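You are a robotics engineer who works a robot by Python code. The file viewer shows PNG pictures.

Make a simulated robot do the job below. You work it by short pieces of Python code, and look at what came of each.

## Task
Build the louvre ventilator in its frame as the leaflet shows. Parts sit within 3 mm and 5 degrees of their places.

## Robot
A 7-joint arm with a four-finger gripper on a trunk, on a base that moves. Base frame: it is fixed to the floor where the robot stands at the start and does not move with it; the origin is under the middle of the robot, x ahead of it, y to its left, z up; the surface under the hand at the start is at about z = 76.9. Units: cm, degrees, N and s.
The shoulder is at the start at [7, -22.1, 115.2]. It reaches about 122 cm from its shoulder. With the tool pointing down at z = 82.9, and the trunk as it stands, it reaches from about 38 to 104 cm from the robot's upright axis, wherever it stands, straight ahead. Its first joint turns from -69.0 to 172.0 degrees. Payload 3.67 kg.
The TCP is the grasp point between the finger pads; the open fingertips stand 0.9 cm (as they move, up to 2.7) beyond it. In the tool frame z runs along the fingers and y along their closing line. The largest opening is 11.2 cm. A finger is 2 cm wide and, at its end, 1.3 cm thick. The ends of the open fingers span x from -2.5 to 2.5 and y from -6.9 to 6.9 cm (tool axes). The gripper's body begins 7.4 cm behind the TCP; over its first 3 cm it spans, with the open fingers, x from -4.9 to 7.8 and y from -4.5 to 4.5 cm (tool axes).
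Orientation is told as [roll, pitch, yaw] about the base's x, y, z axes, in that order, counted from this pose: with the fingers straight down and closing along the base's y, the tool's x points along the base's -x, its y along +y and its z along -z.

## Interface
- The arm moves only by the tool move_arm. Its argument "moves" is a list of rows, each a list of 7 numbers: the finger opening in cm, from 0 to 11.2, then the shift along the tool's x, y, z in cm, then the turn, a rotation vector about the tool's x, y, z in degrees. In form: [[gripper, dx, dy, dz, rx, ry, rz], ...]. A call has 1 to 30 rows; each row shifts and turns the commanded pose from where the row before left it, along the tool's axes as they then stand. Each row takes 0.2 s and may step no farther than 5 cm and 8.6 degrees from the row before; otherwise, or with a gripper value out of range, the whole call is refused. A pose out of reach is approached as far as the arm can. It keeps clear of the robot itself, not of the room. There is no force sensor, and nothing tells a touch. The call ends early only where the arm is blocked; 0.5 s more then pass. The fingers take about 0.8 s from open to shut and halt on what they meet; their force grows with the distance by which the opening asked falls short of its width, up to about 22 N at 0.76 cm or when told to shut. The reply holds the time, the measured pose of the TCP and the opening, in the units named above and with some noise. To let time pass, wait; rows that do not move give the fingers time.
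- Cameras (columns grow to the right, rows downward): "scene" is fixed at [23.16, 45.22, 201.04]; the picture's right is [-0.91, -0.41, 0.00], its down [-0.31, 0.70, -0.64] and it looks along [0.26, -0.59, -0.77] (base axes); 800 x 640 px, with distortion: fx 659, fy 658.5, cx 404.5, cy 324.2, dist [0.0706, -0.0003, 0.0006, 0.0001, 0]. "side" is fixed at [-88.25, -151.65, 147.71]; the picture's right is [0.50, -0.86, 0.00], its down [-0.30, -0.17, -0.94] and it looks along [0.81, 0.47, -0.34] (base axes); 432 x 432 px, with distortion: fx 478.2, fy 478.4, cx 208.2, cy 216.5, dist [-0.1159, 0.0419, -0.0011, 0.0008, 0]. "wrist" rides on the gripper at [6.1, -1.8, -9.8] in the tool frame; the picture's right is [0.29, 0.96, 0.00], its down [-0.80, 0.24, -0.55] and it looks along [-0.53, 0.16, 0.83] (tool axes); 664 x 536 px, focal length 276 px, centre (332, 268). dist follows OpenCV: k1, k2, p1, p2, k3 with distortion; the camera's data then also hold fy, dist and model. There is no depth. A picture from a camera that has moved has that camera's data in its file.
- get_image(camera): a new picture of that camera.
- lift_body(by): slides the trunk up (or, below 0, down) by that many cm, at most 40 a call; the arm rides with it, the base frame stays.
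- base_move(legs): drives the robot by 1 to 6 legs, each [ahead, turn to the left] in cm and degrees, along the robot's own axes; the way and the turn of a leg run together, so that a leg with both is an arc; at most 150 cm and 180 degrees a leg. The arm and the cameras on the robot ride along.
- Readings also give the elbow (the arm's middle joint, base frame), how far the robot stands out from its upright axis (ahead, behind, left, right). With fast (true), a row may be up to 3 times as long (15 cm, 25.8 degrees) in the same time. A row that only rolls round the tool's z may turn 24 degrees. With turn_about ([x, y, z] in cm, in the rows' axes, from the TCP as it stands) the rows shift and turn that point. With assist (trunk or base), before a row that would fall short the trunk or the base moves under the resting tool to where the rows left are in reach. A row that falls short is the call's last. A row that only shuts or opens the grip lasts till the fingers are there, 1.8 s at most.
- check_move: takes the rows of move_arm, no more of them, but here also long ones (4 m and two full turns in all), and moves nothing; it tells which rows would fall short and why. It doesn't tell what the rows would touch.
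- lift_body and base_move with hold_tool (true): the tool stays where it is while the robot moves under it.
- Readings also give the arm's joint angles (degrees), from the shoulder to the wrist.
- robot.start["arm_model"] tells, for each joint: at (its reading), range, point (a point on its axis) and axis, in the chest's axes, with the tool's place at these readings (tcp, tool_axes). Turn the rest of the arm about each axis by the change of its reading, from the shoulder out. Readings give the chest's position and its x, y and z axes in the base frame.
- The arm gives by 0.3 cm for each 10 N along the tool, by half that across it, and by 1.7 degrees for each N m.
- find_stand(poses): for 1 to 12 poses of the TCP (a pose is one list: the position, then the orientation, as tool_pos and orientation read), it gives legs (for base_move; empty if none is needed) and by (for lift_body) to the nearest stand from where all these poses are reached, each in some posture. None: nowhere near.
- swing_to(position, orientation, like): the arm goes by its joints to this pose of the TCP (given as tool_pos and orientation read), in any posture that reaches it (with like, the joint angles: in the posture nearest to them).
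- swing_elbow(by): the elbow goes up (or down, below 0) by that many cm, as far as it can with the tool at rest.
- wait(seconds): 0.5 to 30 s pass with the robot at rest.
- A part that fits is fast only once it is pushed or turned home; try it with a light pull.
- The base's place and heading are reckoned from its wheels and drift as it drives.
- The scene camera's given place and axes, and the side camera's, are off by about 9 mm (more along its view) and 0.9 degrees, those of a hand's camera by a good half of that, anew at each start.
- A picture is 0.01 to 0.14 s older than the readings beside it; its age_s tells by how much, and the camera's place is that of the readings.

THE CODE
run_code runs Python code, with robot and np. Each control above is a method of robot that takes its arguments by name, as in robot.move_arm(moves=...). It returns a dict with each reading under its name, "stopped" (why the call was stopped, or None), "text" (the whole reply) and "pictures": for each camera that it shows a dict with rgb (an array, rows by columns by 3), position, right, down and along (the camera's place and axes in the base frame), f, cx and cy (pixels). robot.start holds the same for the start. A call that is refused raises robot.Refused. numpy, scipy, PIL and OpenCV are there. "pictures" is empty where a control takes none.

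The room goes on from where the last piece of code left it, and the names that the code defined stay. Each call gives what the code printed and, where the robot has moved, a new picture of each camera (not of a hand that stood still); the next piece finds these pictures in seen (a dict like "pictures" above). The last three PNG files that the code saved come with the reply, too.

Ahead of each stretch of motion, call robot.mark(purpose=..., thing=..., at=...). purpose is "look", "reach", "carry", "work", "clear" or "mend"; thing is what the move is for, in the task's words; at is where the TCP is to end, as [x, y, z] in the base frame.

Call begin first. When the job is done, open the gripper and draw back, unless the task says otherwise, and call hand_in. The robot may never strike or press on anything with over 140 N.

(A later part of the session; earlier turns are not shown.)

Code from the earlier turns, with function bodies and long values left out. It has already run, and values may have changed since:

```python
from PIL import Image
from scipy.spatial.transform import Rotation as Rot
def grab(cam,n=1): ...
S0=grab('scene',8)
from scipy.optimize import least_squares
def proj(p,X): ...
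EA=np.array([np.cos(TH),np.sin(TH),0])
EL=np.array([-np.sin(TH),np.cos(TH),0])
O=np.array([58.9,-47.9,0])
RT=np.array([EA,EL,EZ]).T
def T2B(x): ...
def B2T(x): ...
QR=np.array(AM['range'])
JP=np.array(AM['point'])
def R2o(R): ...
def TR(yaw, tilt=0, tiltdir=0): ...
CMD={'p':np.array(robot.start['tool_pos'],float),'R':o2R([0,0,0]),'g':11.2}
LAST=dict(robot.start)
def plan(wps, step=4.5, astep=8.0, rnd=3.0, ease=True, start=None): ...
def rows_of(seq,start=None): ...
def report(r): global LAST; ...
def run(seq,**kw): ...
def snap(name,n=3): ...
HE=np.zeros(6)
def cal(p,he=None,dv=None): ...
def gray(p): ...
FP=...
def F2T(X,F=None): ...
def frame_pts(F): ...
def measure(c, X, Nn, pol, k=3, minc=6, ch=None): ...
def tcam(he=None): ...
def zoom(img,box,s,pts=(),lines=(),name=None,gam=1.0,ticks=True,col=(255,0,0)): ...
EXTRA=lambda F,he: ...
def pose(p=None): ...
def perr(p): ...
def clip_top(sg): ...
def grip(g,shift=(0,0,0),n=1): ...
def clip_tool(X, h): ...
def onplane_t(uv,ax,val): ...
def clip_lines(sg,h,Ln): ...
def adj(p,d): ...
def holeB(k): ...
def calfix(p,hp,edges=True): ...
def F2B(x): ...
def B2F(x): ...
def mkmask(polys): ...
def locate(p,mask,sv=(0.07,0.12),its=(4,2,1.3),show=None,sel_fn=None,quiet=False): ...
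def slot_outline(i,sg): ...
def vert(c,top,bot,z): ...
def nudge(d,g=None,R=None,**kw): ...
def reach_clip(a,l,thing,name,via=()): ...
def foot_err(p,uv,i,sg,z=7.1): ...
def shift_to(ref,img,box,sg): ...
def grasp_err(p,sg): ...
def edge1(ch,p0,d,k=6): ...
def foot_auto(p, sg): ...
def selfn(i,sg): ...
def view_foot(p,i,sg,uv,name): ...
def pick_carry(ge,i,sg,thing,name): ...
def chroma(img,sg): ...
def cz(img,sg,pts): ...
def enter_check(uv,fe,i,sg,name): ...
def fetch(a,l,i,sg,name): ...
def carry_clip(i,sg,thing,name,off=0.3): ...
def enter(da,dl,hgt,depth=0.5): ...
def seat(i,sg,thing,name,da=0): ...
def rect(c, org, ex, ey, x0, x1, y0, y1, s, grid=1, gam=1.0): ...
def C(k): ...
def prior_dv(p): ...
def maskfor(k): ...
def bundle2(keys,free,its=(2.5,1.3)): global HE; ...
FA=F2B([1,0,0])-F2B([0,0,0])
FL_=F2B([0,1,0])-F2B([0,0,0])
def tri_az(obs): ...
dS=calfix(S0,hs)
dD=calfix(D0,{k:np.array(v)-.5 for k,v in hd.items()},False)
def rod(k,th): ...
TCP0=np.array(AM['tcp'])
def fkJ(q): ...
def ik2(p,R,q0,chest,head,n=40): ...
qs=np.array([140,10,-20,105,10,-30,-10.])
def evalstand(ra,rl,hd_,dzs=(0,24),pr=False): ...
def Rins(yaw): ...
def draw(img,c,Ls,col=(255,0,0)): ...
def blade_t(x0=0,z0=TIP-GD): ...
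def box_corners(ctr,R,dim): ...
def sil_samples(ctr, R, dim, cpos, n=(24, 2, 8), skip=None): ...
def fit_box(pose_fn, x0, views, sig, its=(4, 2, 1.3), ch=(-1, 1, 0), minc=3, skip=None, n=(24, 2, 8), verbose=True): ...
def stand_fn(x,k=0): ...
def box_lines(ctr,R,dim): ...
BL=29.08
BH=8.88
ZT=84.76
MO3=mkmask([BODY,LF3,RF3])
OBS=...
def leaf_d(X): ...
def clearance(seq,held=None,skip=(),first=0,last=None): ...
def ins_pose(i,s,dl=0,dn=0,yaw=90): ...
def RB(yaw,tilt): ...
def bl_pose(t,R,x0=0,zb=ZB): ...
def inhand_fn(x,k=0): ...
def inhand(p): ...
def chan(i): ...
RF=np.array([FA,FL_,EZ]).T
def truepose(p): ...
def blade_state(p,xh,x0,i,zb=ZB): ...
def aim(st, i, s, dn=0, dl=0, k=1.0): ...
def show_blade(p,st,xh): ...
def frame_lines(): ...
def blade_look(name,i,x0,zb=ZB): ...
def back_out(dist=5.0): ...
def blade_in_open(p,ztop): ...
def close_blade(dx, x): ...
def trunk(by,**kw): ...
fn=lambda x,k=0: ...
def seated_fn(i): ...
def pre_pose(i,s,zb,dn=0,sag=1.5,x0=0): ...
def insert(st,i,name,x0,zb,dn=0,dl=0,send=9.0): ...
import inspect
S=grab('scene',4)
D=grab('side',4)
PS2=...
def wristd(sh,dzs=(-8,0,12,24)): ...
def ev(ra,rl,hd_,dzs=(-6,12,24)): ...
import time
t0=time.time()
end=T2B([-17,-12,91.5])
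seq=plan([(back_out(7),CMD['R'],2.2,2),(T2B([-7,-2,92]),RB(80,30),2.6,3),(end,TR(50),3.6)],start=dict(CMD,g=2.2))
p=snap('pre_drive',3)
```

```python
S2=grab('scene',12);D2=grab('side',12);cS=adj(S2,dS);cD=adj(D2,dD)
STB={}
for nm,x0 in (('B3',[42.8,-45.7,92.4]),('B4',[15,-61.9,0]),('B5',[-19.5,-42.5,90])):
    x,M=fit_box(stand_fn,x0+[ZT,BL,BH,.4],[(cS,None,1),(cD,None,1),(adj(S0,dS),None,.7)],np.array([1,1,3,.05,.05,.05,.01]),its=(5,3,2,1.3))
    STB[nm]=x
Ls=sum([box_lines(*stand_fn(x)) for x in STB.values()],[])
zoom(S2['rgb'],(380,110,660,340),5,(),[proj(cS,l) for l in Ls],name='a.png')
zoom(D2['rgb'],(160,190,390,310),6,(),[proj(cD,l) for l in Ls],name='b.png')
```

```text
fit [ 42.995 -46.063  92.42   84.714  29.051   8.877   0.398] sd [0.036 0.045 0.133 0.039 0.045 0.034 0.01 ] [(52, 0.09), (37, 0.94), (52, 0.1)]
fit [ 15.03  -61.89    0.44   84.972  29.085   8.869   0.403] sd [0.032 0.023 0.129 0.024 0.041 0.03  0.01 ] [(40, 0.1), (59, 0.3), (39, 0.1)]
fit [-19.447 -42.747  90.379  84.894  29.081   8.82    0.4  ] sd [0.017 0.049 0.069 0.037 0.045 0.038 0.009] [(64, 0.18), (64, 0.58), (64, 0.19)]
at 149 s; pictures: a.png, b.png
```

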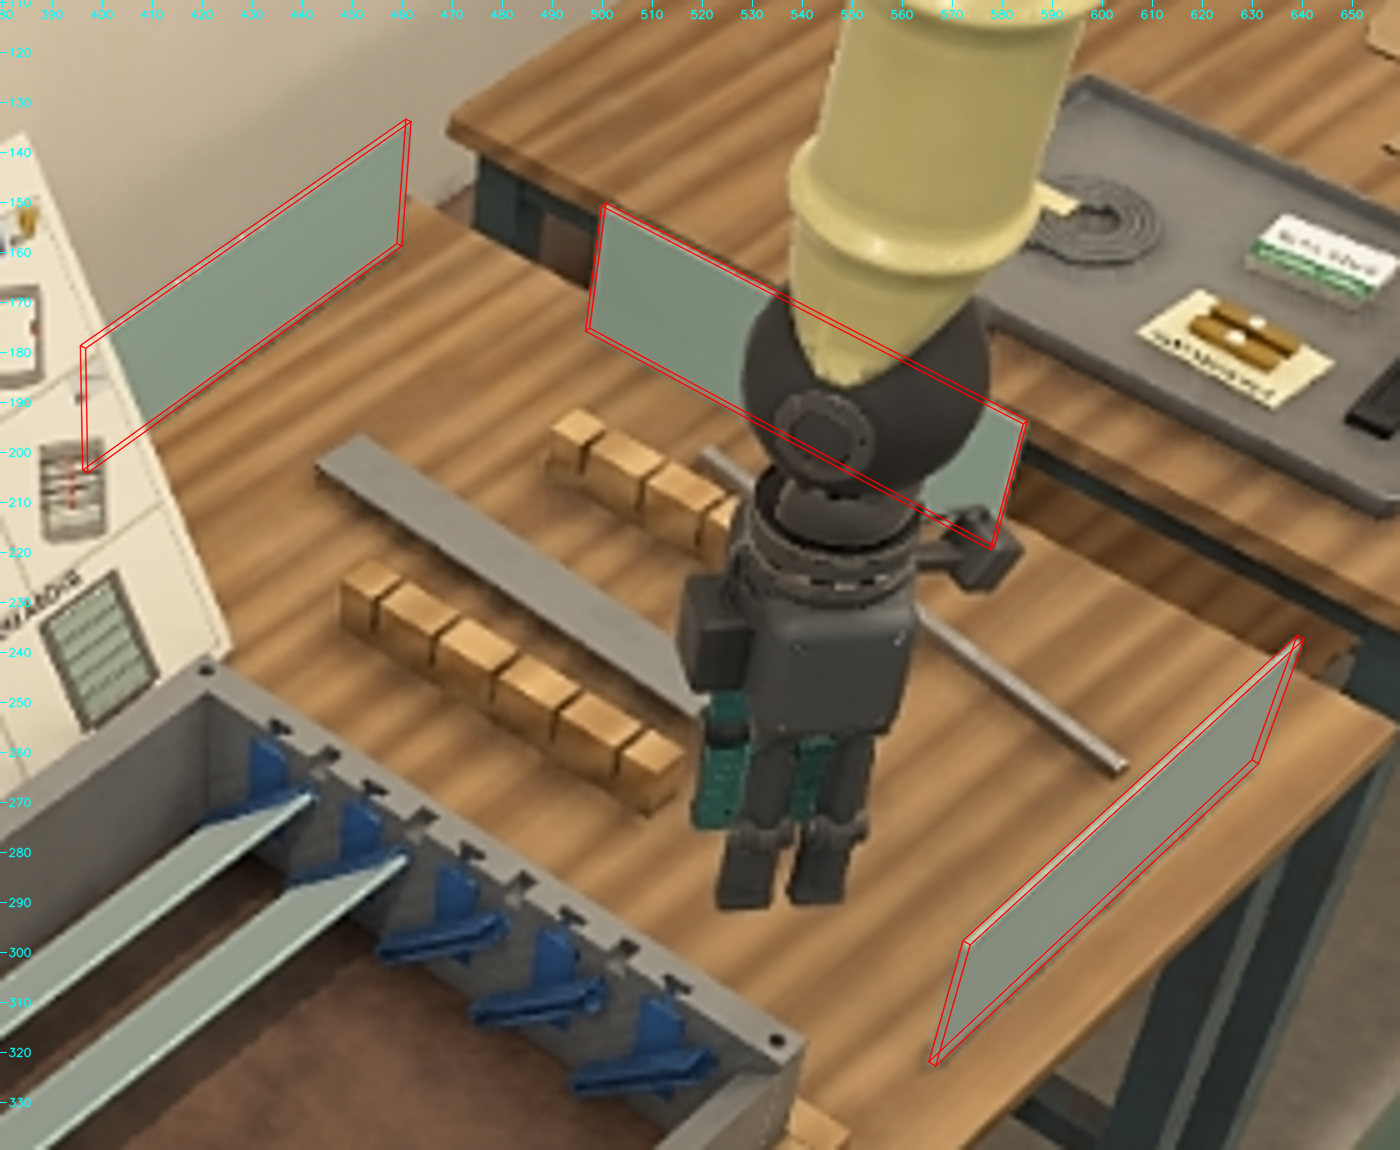

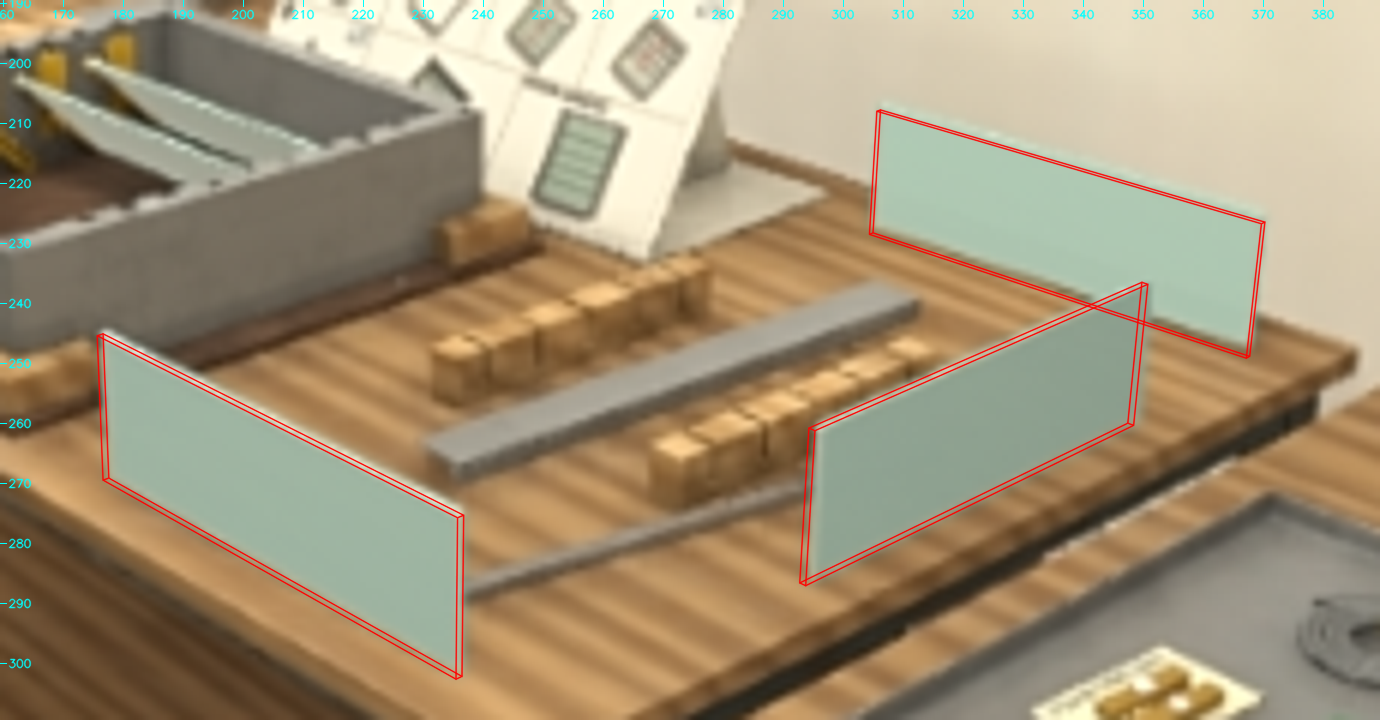

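```python
O0,RT0=O.copy(),RT.copy()
rb0=np.array(LAST['robot x, y, heading']);ch0=np.array(LAST['chest axes']);cp0=np.array(LAST['chest position'])
here=B2T([rb0[0],rb0[1],0]);h0=rb0[2]+20.1;tgt=np.array([-65.3,-22.5]);d=tgt-here[:2];h1=np.degrees(np.arctan2(-d[1],-d[0]))
legs=[[0,round(h1-h0,1)],[-round(float(np.linalg.norm(d)),1),0],[0,round(60-h1,1)]];print(here,legs)
robot.mark(purpose='reach',thing='glass blades on the right',at=list(T2B([0,-16,103.5])))
r=robot.base_move(legs=legs);print(r['text'])
rb1=np.array(r['robot x, y, heading']);Q=rod([0,0,1],np.radians(rb1[2]-rb0[2]))
CMD['p']=Q@(CMD['p']-[rb0[0],rb0[1],0])+[rb1[0],rb1[1],0];CMD['R']=Q@CMD['R']
report(r);print(B2T([rb1[0],rb1[1],0]))
p=snap('post_drive',4);c=cal(p,HE,np.zeros(6))
Image.fromarray(draw(np.array(Image.fromarray(p['rgb']).resize((1660,1340),Image.BICUBIC)),dict(c,f=c['f']*2.5,cx=(c['cx']+.5)*2.5-.5,cy=(c['cy']+.5)*2.5-.5),frame_lines(),(255,0,0))[:1050]).save('c.png')
```

```text
[-71.603  24.74    0.   ] [[0, np.float64(77.4)], [-47.7, 0], [0, np.float64(-37.6)]]
t: 156.5
tool_pos: [50.62, -65.15, 103.81]
orientation: [0.1, 0.0, 67.7]
gripper_width: 3.56
joint angles: [146.3, 30.8, -34.8, 133.6, -40.0, -2.8, -34.8]
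elbow: [44.79, -65.87, 173.73]
trunk travel left (down, up): [-84.0, 0.0]
robot x, y, heading: [-13.22, -47.11, 37.6]
stands out: [44.9, 28.0, 30.0, 60.9]
chest position: [-12.57, -46.84, 139.25]
chest axes: [[0.7891, 0.6143, -0.0006], [-0.6143, 0.7891, 0.0005], [0.0008, 0.0, 1.0]]
t 156.5 T [ -1.848 -19.045 103.81 ] err [0.466 0.905 0.31 ] rot [0.004 0.1   0.3  ] g 3.56 q [146, 31, -35, 134, -40, -3, -35] chest 139.25 
[-67.999 -24.043   0.   ]
at 156 s; pictures: scene, wrist, side, c.png
```

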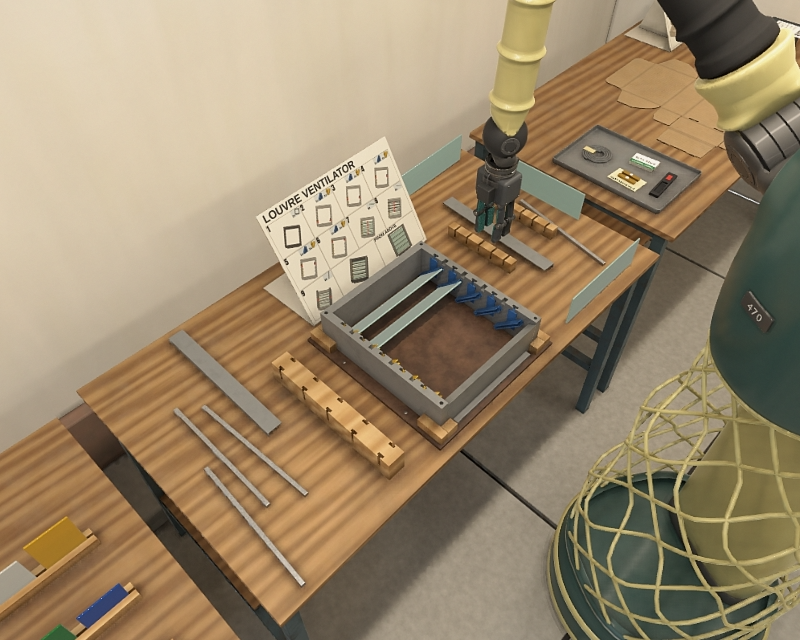

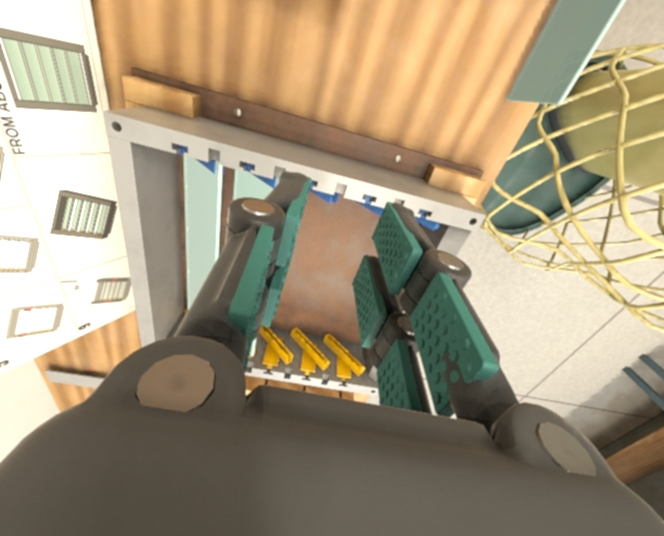

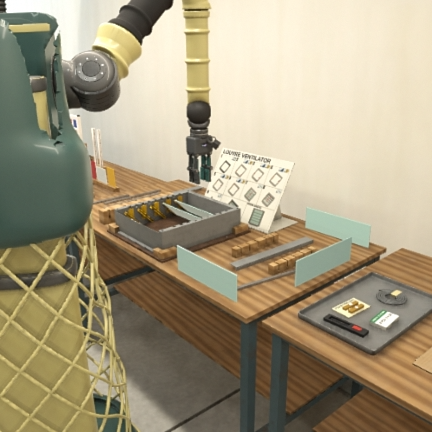

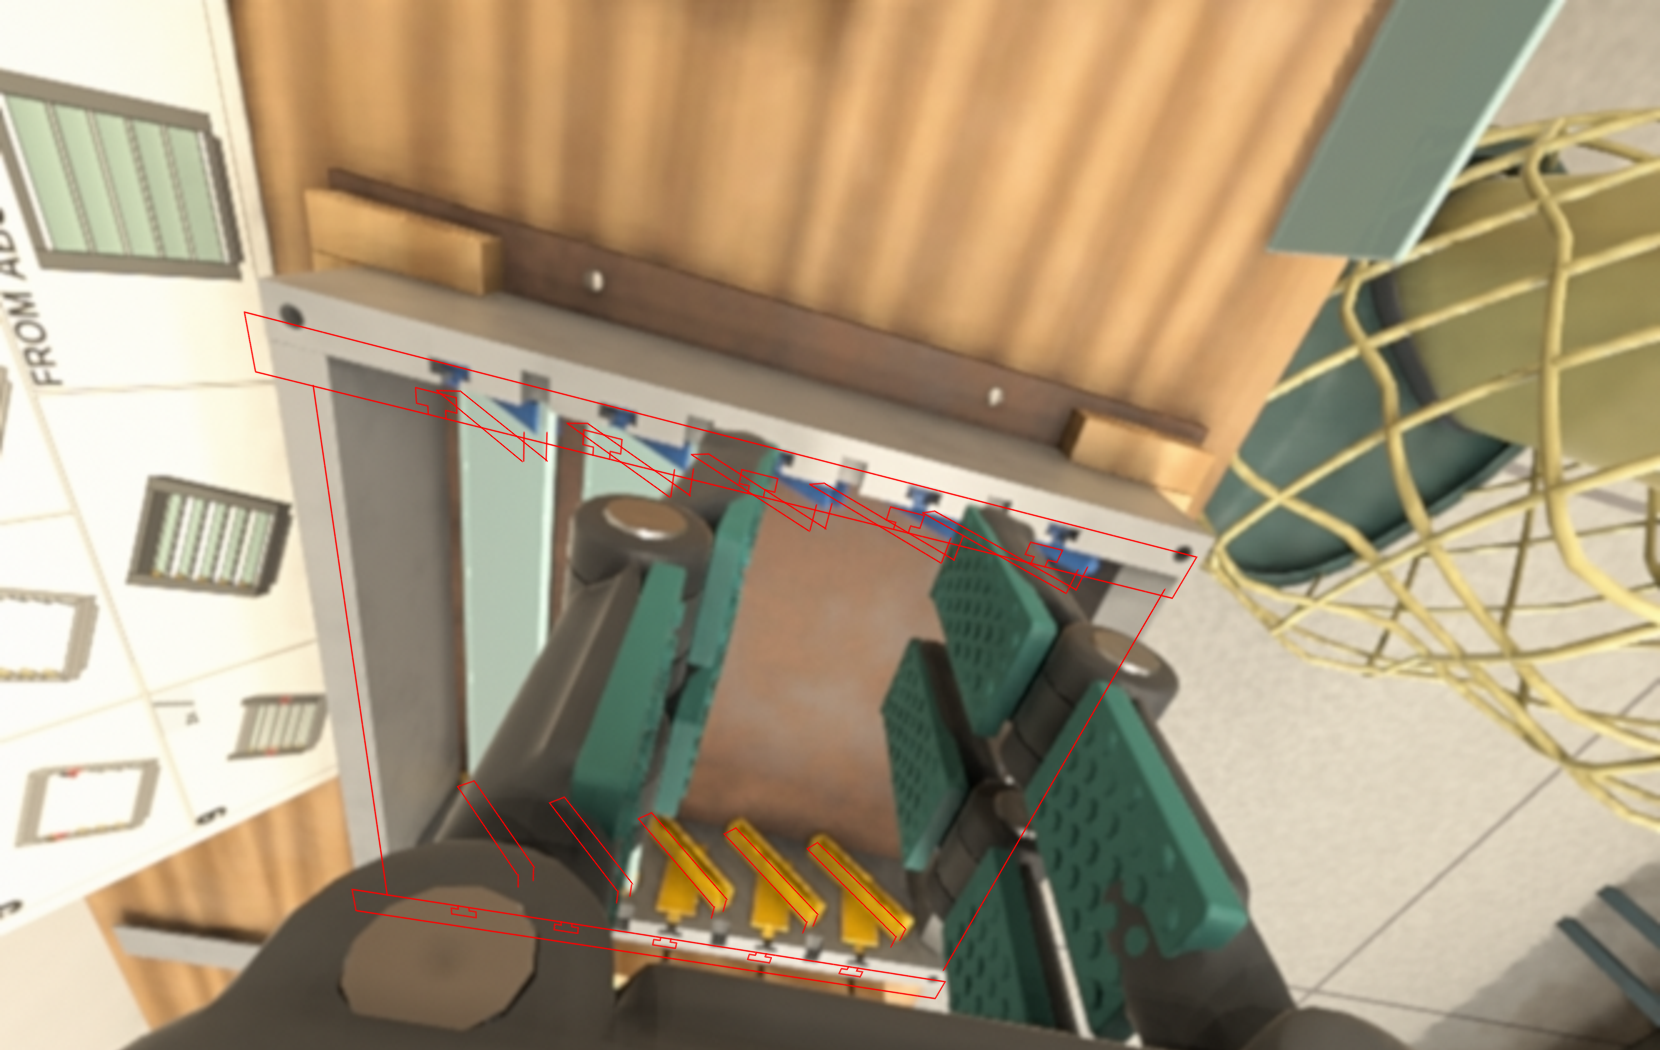

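```python
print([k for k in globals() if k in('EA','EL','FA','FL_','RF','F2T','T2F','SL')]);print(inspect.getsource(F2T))
# re-sync the commanded pose by the chest's readings
CMD['p']=Q.T@(CMD['p']-[rb1[0],rb1[1],0])+[rb0[0],rb0[1],0];CMD['R']=Q.T@CMD['R']
ch1=np.array(LAST['chest axes']);cp1=np.array(LAST['chest position'])
yw=np.arctan2(ch1[0,1],ch1[0,0])-np.arctan2(ch0[0,1],ch0[0,0]);Q=rod([0,0,1],yw)
CMD['p']=Q@(CMD['p']-[cp0[0],cp0[1],0])+[cp1[0],cp1[1],0];CMD['R']=Q@CMD['R'];report(LAST);p['cmd']=dict(CMD)
RF0=RF.copy();DRIFT=np.zeros(3)
def set_drift(d):
    global O,RT,EA,EL,RF,FA,FL_,DRIFT
    DRIFT=np.array(d,float);Qd=rod([0,0,1],np.radians(d[2]))
    O=O0+RT0@[d[0],d[1],0];RT=Qd@RT0;EA,EL=RT[:,0],RT[:,1];RF=Qd@RF0;FA,FL_=RF[:,0],RF[:,1]
def SC(p,d):
    q=adj(p,d);Qd=RT@RT0.T
    q.update(position=O+Qd@(q['position']-O0),right=Qd@q['right'],down=Qd@q['down'],along=Qd@q['along']);return q
print(RF0,RT0)
hp=np.array([[116.6,126.3],[473.4,221.0]]);hx=np.array([[17.823,-15.988,0],[-17.823,-15.988,0]])
def f(d):
    set_drift(d);return (proj(cal(p,HE,prior_dv(p)),F2B(hx))-hp).ravel()
s=least_squares(f,[0,0,0]);print(s.x,s.fun);set_drift(s.x)
t,R=locate(p,MO3,sv=(.3,.5),its=(3,2,1.3))
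def ov(p,name='c.png',extra=(),h=1050):
    c=cal(p,HE,p['dv']);Image.fromarray(draw(np.array(Image.fromarray(p['rgb']).resize((1660,1340),Image.BICUBIC)),dict(c,f=c['f']*2.5,cx=(c['cx']+.5)*2.5-.5,cy=(c['cy']+.5)*2.5-.5),frame_lines()+list(extra),(255,0,0))[:h]).save(name)
ov(p);print(prior_dv(p))
```

```text
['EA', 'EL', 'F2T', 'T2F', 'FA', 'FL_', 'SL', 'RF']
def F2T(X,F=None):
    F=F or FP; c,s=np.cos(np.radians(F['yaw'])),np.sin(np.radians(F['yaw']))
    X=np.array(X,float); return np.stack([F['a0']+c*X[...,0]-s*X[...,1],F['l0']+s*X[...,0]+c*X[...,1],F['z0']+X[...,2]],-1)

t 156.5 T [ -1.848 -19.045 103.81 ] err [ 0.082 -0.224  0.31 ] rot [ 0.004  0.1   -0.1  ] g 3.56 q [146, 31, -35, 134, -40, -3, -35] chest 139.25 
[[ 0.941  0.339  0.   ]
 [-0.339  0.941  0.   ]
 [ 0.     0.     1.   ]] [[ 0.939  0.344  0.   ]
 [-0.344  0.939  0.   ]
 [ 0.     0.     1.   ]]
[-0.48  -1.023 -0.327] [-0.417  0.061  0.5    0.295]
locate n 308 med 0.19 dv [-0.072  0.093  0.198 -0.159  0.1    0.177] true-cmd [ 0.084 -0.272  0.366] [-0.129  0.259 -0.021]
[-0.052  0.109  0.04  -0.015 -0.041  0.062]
at 156 s; pictures: c.png
```

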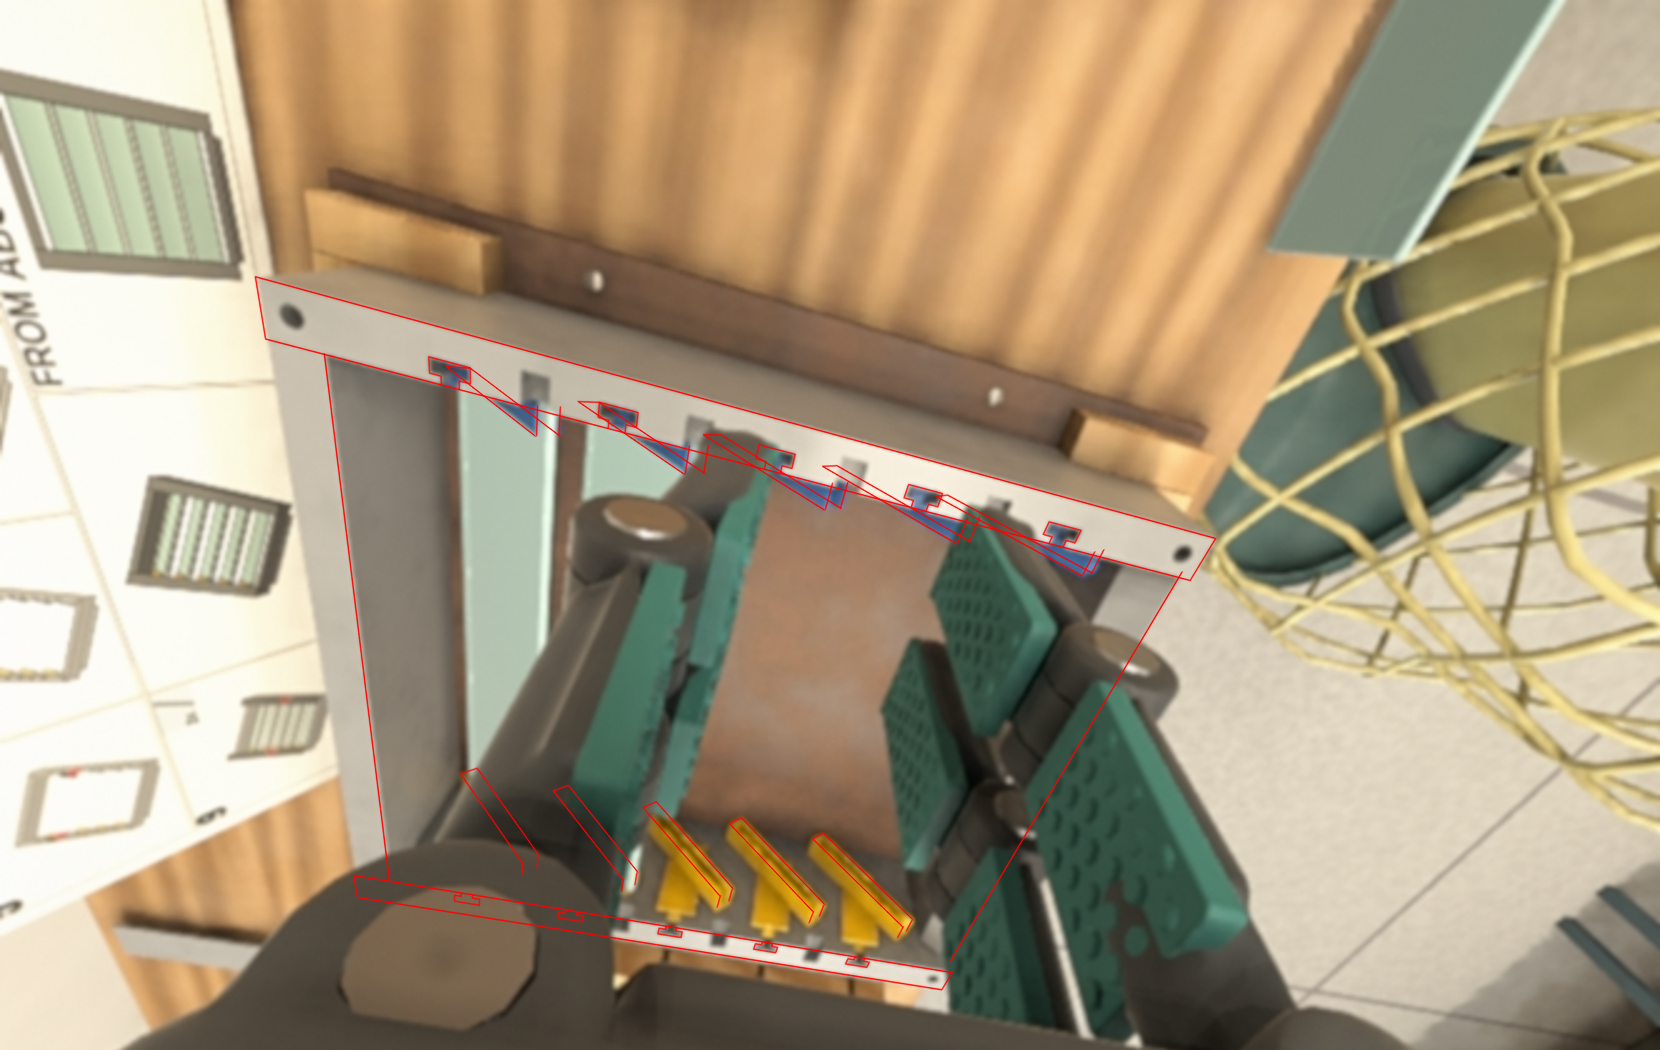

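```python
REG=[]
def frame_pts2():
    Xf,Nf,Po=frame_pts(FP)
    ls=np.linspace(-14,14,30)
    Xf=np.vstack([Xf,np.c_[np.full(30,FP['ra']),ls,np.zeros(30)]]);Nf=np.vstack([Nf,np.tile([1,0,0],(30,1))]);Po=np.r_[Po,np.ones(30)]
    return Xf,Nf,Po
def register(its=(2.5,1.5),sv=(.06,.1)):
    Xf,Nf,Po=frame_pts2();d=DRIFT.copy();n_=len(REG)
    d0=[prior_dv(p) for p,_,_ in REG];x=np.r_[d,np.concatenate([p.get('dv',q) for (p,_,_),q in zip(REG,d0)])]
    for kk in its:
        set_drift(x[:3]);M=[]
        for j,(p,mask,sf) in enumerate(REG):
            X=F2B(Xf);c=cal(p,HE,x[3+6*j:9+6*j]);u=proj(c,X);dep=(X-c['position'])@c['along']
            vis=(dep>1)&(u[:,0]>4)&(u[:,0]<659)&(u[:,1]>4)&(u[:,1]<531)
            vis[vis]=~mask[u[vis,1].round().astype(int),u[vis,0].round().astype(int)]
            if sf: vis&=sf(Xf)
            sel=np.where(vis)[0];uv,n,ok=measure(c,X[sel],Nf[sel]@RT.T,Po[sel],kk);M.append((sel[ok],uv[ok],n[ok]))
        def res(x):
            set_drift(x[:3]);X=F2B(Xf)
            return [((proj(cal(p,HE,x[3+6*j:9+6*j]),X[m[0]])-m[1])*m[2]).sum(1) for j,((p,_,_),m) in enumerate(zip(REG,M))]
        def f(x):
            o=[np.sign(e)*np.sqrt(np.log1p((e/.3)**2))*.7 for e in res(x)]
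            o+=[(x[3+6*j:9+6*j]-d0[j])/np.repeat(sv,3) for j in range(n_)];return np.concatenate(o)
        s=least_squares(f,x,x_scale=.1);x=s.x
    sd=np.sqrt(np.diag(np.linalg.pinv(s.jac.T@s.jac)))[:3]
    for j,e in enumerate(res(x)): REG[j][0]['dv']=x[3+6*j:9+6*j];print(' view',j,len(e),np.round(np.median(np.abs(e)),2),x[3+6*j:9+6*j]-d0[j])
    set_drift(x[:3]);print('drift',x[:3],'sd',sd)
no_outer_right=lambda X:X[:,1]>-(FP['w']+FP['jw']-.05)
REG.append((p,MO3,no_outer_right));register()
print('robot',B2T(cp1),np.degrees(np.arctan2(ch1[0]@EL,ch1[0]@EA)),'shoulder',B2T(cp1+ch1.T@[7,-22.1,0]))
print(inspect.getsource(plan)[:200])
x5=STB['B5'];g5=T2B([x5[0],x5[1],ZT-.16])
seq=plan([(T2B([x5[0]+1,x5[1]+1,93]),TR(x5[2]),3.6,4),(g5+[0,0,4.2],TR(x5[2]),3.6)])
print(len(seq),robot.check_move(moves=rows_of(seq))['text'],clearance(seq))
```

```text
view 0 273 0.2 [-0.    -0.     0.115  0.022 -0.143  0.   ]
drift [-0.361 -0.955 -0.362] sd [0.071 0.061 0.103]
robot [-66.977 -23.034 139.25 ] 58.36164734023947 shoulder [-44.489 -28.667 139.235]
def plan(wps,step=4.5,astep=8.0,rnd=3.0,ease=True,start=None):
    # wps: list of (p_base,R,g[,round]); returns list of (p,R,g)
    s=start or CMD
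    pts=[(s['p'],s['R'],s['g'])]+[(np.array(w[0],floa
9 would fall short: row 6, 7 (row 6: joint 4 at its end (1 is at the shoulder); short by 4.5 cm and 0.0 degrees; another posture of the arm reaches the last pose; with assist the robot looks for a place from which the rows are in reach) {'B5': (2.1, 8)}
at 156 s; pictures: scene, wrist, side
```

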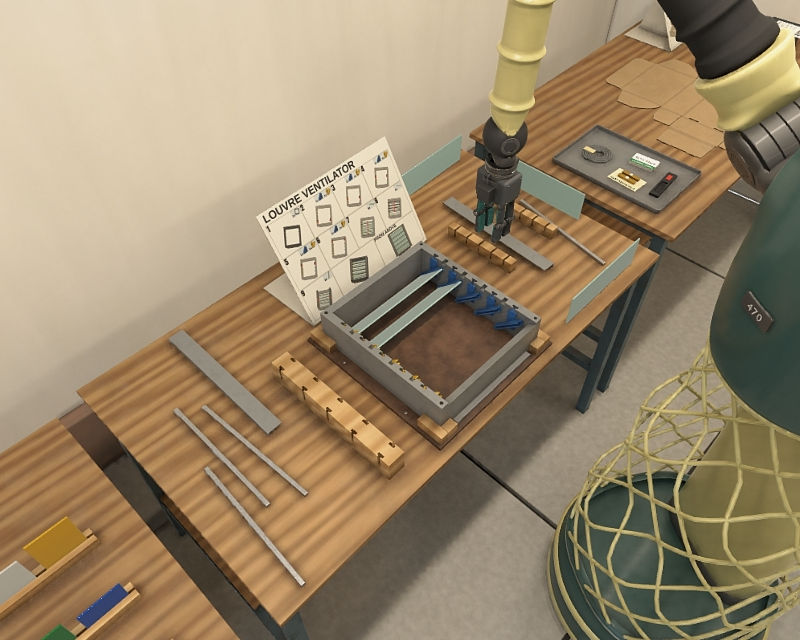

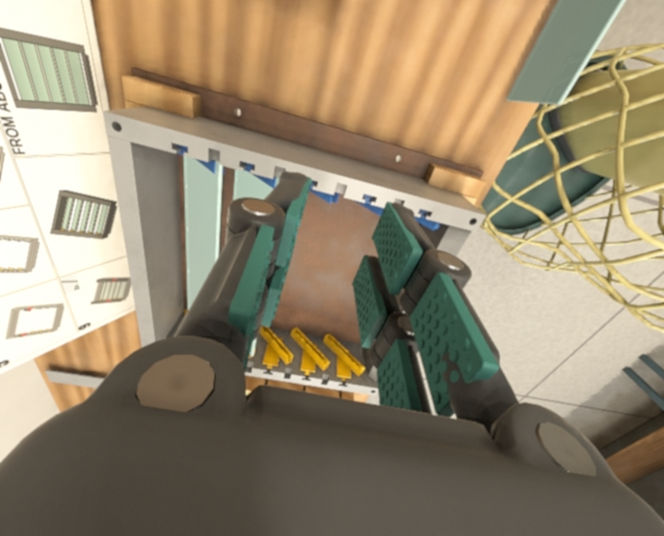

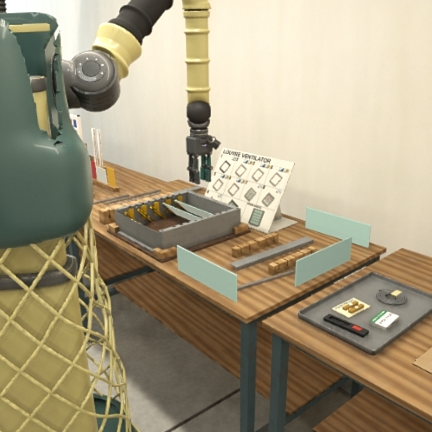

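```python
SH=B2T(cp1+ch1.T@[7,-22.1,0])
def wd(p_,R_): return np.linalg.norm(B2T(p_-R_[:,2]*22.15)-SH)
print([(np.round(B2T(s_[0]),1).tolist(),round(wd(s_[0],s_[1]),1)) for s_ in seq])
for j4 in (130,135,140,144):
    q=np.array(LAST['joint angles']);q[3]=j4;a,b,J=fkJ(q);print(j4,np.linalg.norm(a-b[:,2]*22.15-[7,-22.1,0]))
def chk(seq):
    o=[];
    for k in range(0,1):
        return robot.check_move(moves=rows_of(seq[:30]))['text']
for z in (84.6,87,88.5,90,92):
    sq=plan([(T2B([-10,-42,90]),TR(90),3.6),(T2B([x5[0],x5[1],z]),TR(90),3.6)]);print(z,round(wd(*sq[-1][:2]),1),chk(sq))
for i in (0,-1,-2):
  for s_ in (-3.7,-2,0):
    pp,RR=pre_pose(i,s_,8.9);sq=plan([(T2B([-5,0,95]),RB(90,30),0),(pp,RR,0)]);print(i,s_,B2T(pp),round(wd(pp,RR),1),chk(sq))
```

```text
[([-2.8, -19.7, 102.7], np.float64(45.0)), ([-5.2, -23.1, 101.2], np.float64(42.8)), ([-7.6, -26.5, 99.7], np.float64(40.9)), ([-10.0, -29.8, 98.2], np.float64(39.3)), ([-12.4, -33.2, 96.8], np.float64(38.3)), ([-14.8, -36.6, 95.3], np.float64(37.7)), ([-17.2, -39.9, 93.7], np.float64(37.7)), ([-19.0, -42.3, 90.7], np.float64(39.2)), ([-19.4, -42.7, 88.8], np.float64(40.3))]
130 49.006858111373184
135 45.1587946423587
140 41.228107301873855
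144 38.02978613627217
84.6 43.4 every row is in reach
87 41.6 every row is in reach
88.5 40.5 every row is in reach
90 39.5 every row is in reach
92 38.1 every row is in reach
0 -3.7 [-11.55   -0.359  92.701] 45.4 every row is in reach
0 -2 [-10.348  -0.353  91.499] 46.7 every row is in reach
0 0 [-8.934 -0.346 90.085] 48.2 every row is in reach
-1 -3.7 [-17.756  -0.39   92.701] 43.4 every row is in reach
-1 -2 [-16.554  -0.384  91.499] 44.6 every row is in reach
-1 0 [-15.14   -0.377  90.085] 46.1 every row is in reach
-2 -3.7 [-23.962  -0.421  92.701] 42.3 every row is in reach
-2 -2 [-22.76   -0.415  91.499] 43.4 every row is in reach
-2 0 [-21.346  -0.408  90.085] 44.6 every row is in reach
at 156 s; pictures: scene, wrist, side
```

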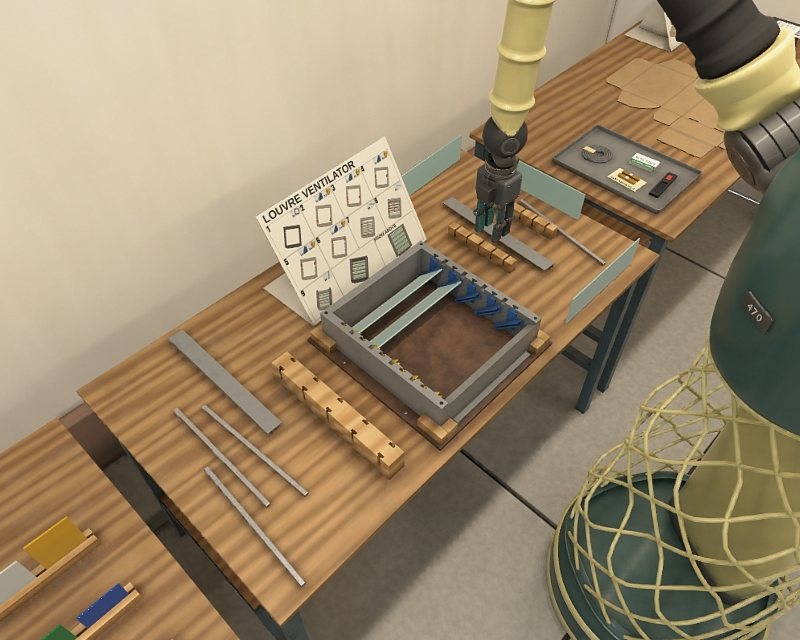

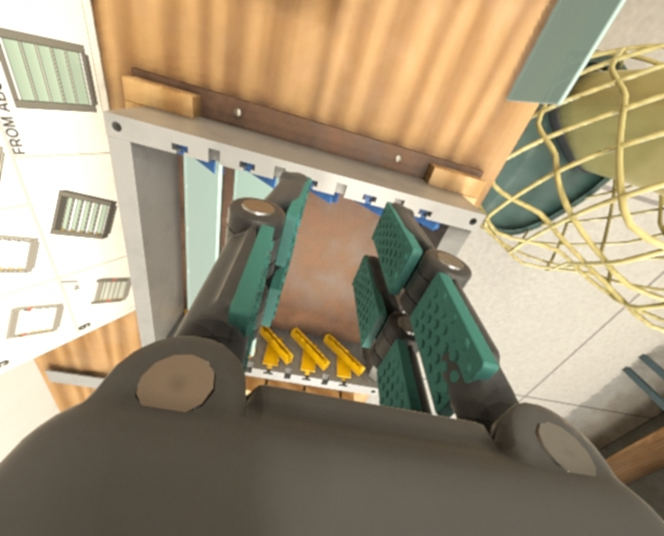

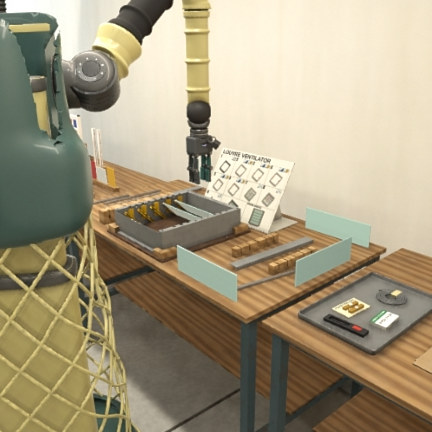

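```python
cS=SC(S2,dS);cD=SC(D2,dD)
sig=np.array([1,1,3,.03,.02,.02,.005])
x5,M=fit_box(stand_fn,list(STB['B5'][:3])+[ZT,BL,BH,.4],[(cal(p,HE,p['dv']),MO3,1),(cS,None,.5)],sig,its=(5,3,2,1.3))
g5=T2B([x5[0],x5[1],ZT-.16])
seq=plan([(T2B([-12,-39,93.3]),TR(x5[2]),3.6,5),(g5+[0,0,5.0]+RT@[.6,0,0],TR(x5[2]),3.6,1),(g5+[0,0,4.0],TR(x5[2]),3.6)])
print([round(wd(*s_[:2]),1) for s_ in seq],chk(seq),clearance(seq))
assert min(wd(*s_[:2]) for s_ in seq)>39
robot.mark(purpose='reach',thing='third glass blade',at=list(g5))
run(seq)
p=snap('B5pre',3);p['dv']=prior_dv(p)
x5b,M=fit_box(stand_fn,x5,[(cal(p,HE,p['dv']),MO3,1)],np.array([.3,.3,1,.03,.02,.02,.005]),its=(6,3,2),n=(60,2,12))
ov(p,extra=box_lines(*stand_fn(x5b)))
```

```text
fit [-19.422 -42.733  90.425  84.757  29.08    8.877   0.4  ] sd [0.02  0.018 0.125 0.024 0.02  0.018 0.005] [(20, 0.14), (64, 0.07)]
[np.float64(45.3), np.float64(43.7), np.float64(42.5), np.float64(41.7), np.float64(41.3), np.float64(41.2), np.float64(40.8), np.float64(40.2), np.float64(40.5)] every row is in reach {'B5': (1.9, 8)}
t 158.8 T [-19.282 -42.873  89.11 ] err [ 0.139 -0.14   0.51 ] rot [ 0.1    0.    -0.463] g 3.56 q [112, 52, -44, 141, -38, 44, -62] chest 139.24 
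fit [-19.689 -42.649  90.163  84.805  29.08    8.898   0.415] sd [0.005 0.145 0.025 0.028 0.02  0.02  0.004] [(117, 0.17)]
at 159 s; pictures: scene, wrist, side, c.png
```

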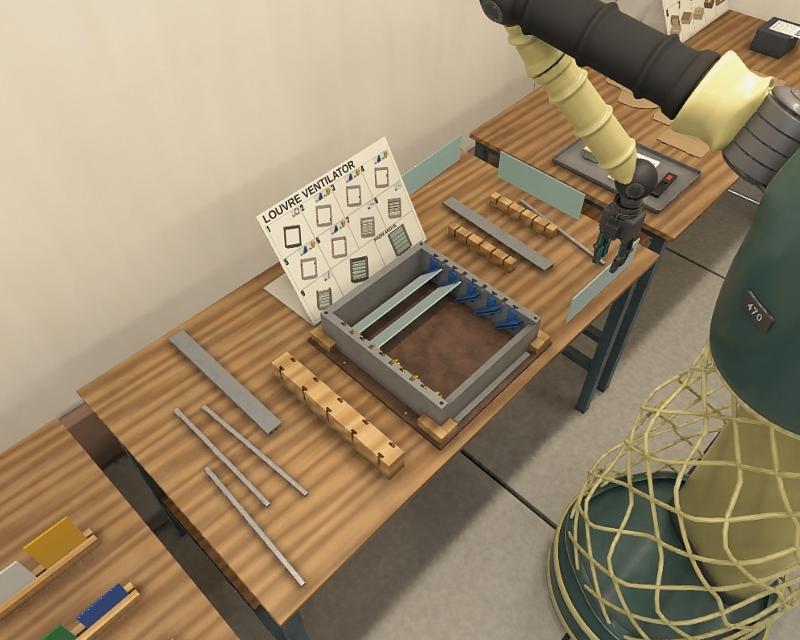

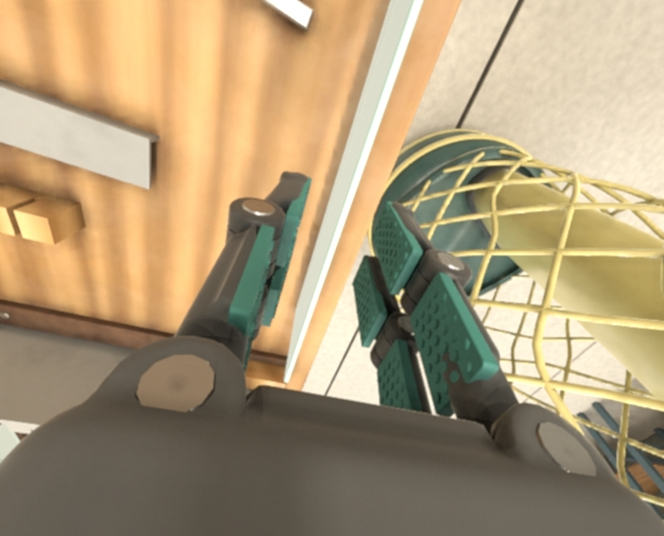

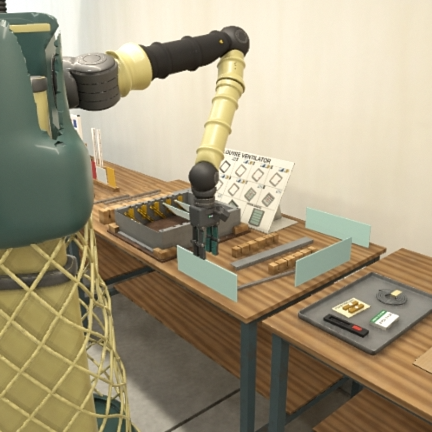

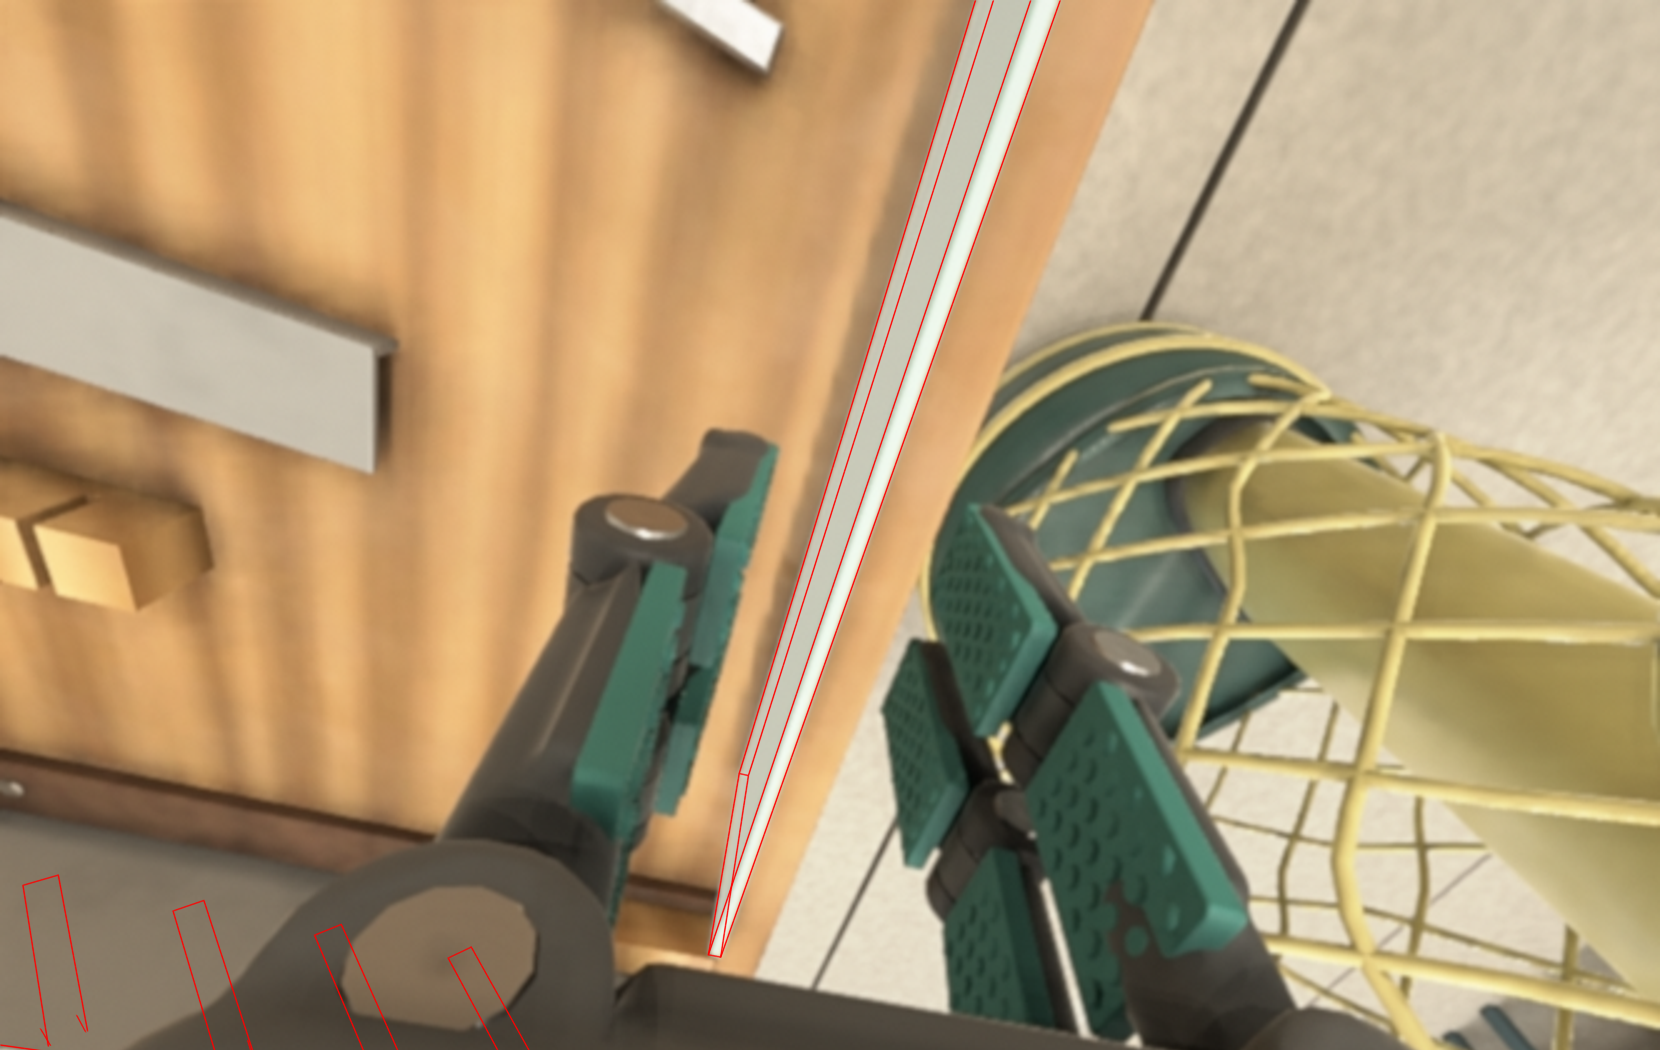

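```python
def to_true(p,tgt,Rt,k=1.0):
    # commanded pose that brings the true pose to (tgt,Rt), from the error seen in picture p
    t,R=truepose(p);c0=p['cmd']
    return tgt-(t-c0['p'])*k,Rot.from_rotvec(Rot.from_matrix(R@c0['R'].T).as_rotvec()*-k).as_matrix()@Rt
t,R=truepose(p);print((t-CMD['p'])@RT,Rot.from_matrix(R@CMD['R'].T).as_rotvec(degrees=True)@RT)
pg,Rg=to_true(p,T2B([x5b[0],x5[1],84.6]),TR(x5b[2]))
run([(pg+[0,0,2.6],Rg,3.6),(pg+[0,0,.8],Rg,3.6),(pg,Rg,3.6)])
p=snap('B5g',3);p['dv']=prior_dv(p);t,R=truepose(p);print(B2T(t),Rot.from_matrix(R@TR(90).T).as_rotvec(degrees=True)@RT)
xo=blade_in_open(p,t[2]-ZT)
x5c,M=fit_box(stand_fn,x5b,[(cal(p,HE,p['dv']),MO3,1)],np.array([.3,.3,1,.2,.02,.02,.005]),its=(6,3,2),n=(60,2,12))
ov(p,extra=box_lines(*stand_fn(x5c)))
```

```text
[ 0.074 -0.092  0.452] [ 0.047 -0.026 -0.413]
t 159.9 T [-19.95 -42.77  84.69] err [-0.187 -0.129  0.542] rot [ 0.048 -0.126 -0.114] g 3.56 q [106, 55, -36, 138, -34, 44, -66] chest 138.79 
[-19.894 -42.755  84.587] [-0.025 -0.051  0.478]
fit [-0.219  0.343  0.108] sd [0.005 0.018 0.029] [(152, 0.05)]
fit [-19.627 -43.208  90.115  84.97   29.079   8.904   0.417] sd [0.009 0.199 0.025 0.056 0.02  0.02  0.005] [(93, 0.12)]
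at 160 s; pictures: scene, wrist, side, c.png
```

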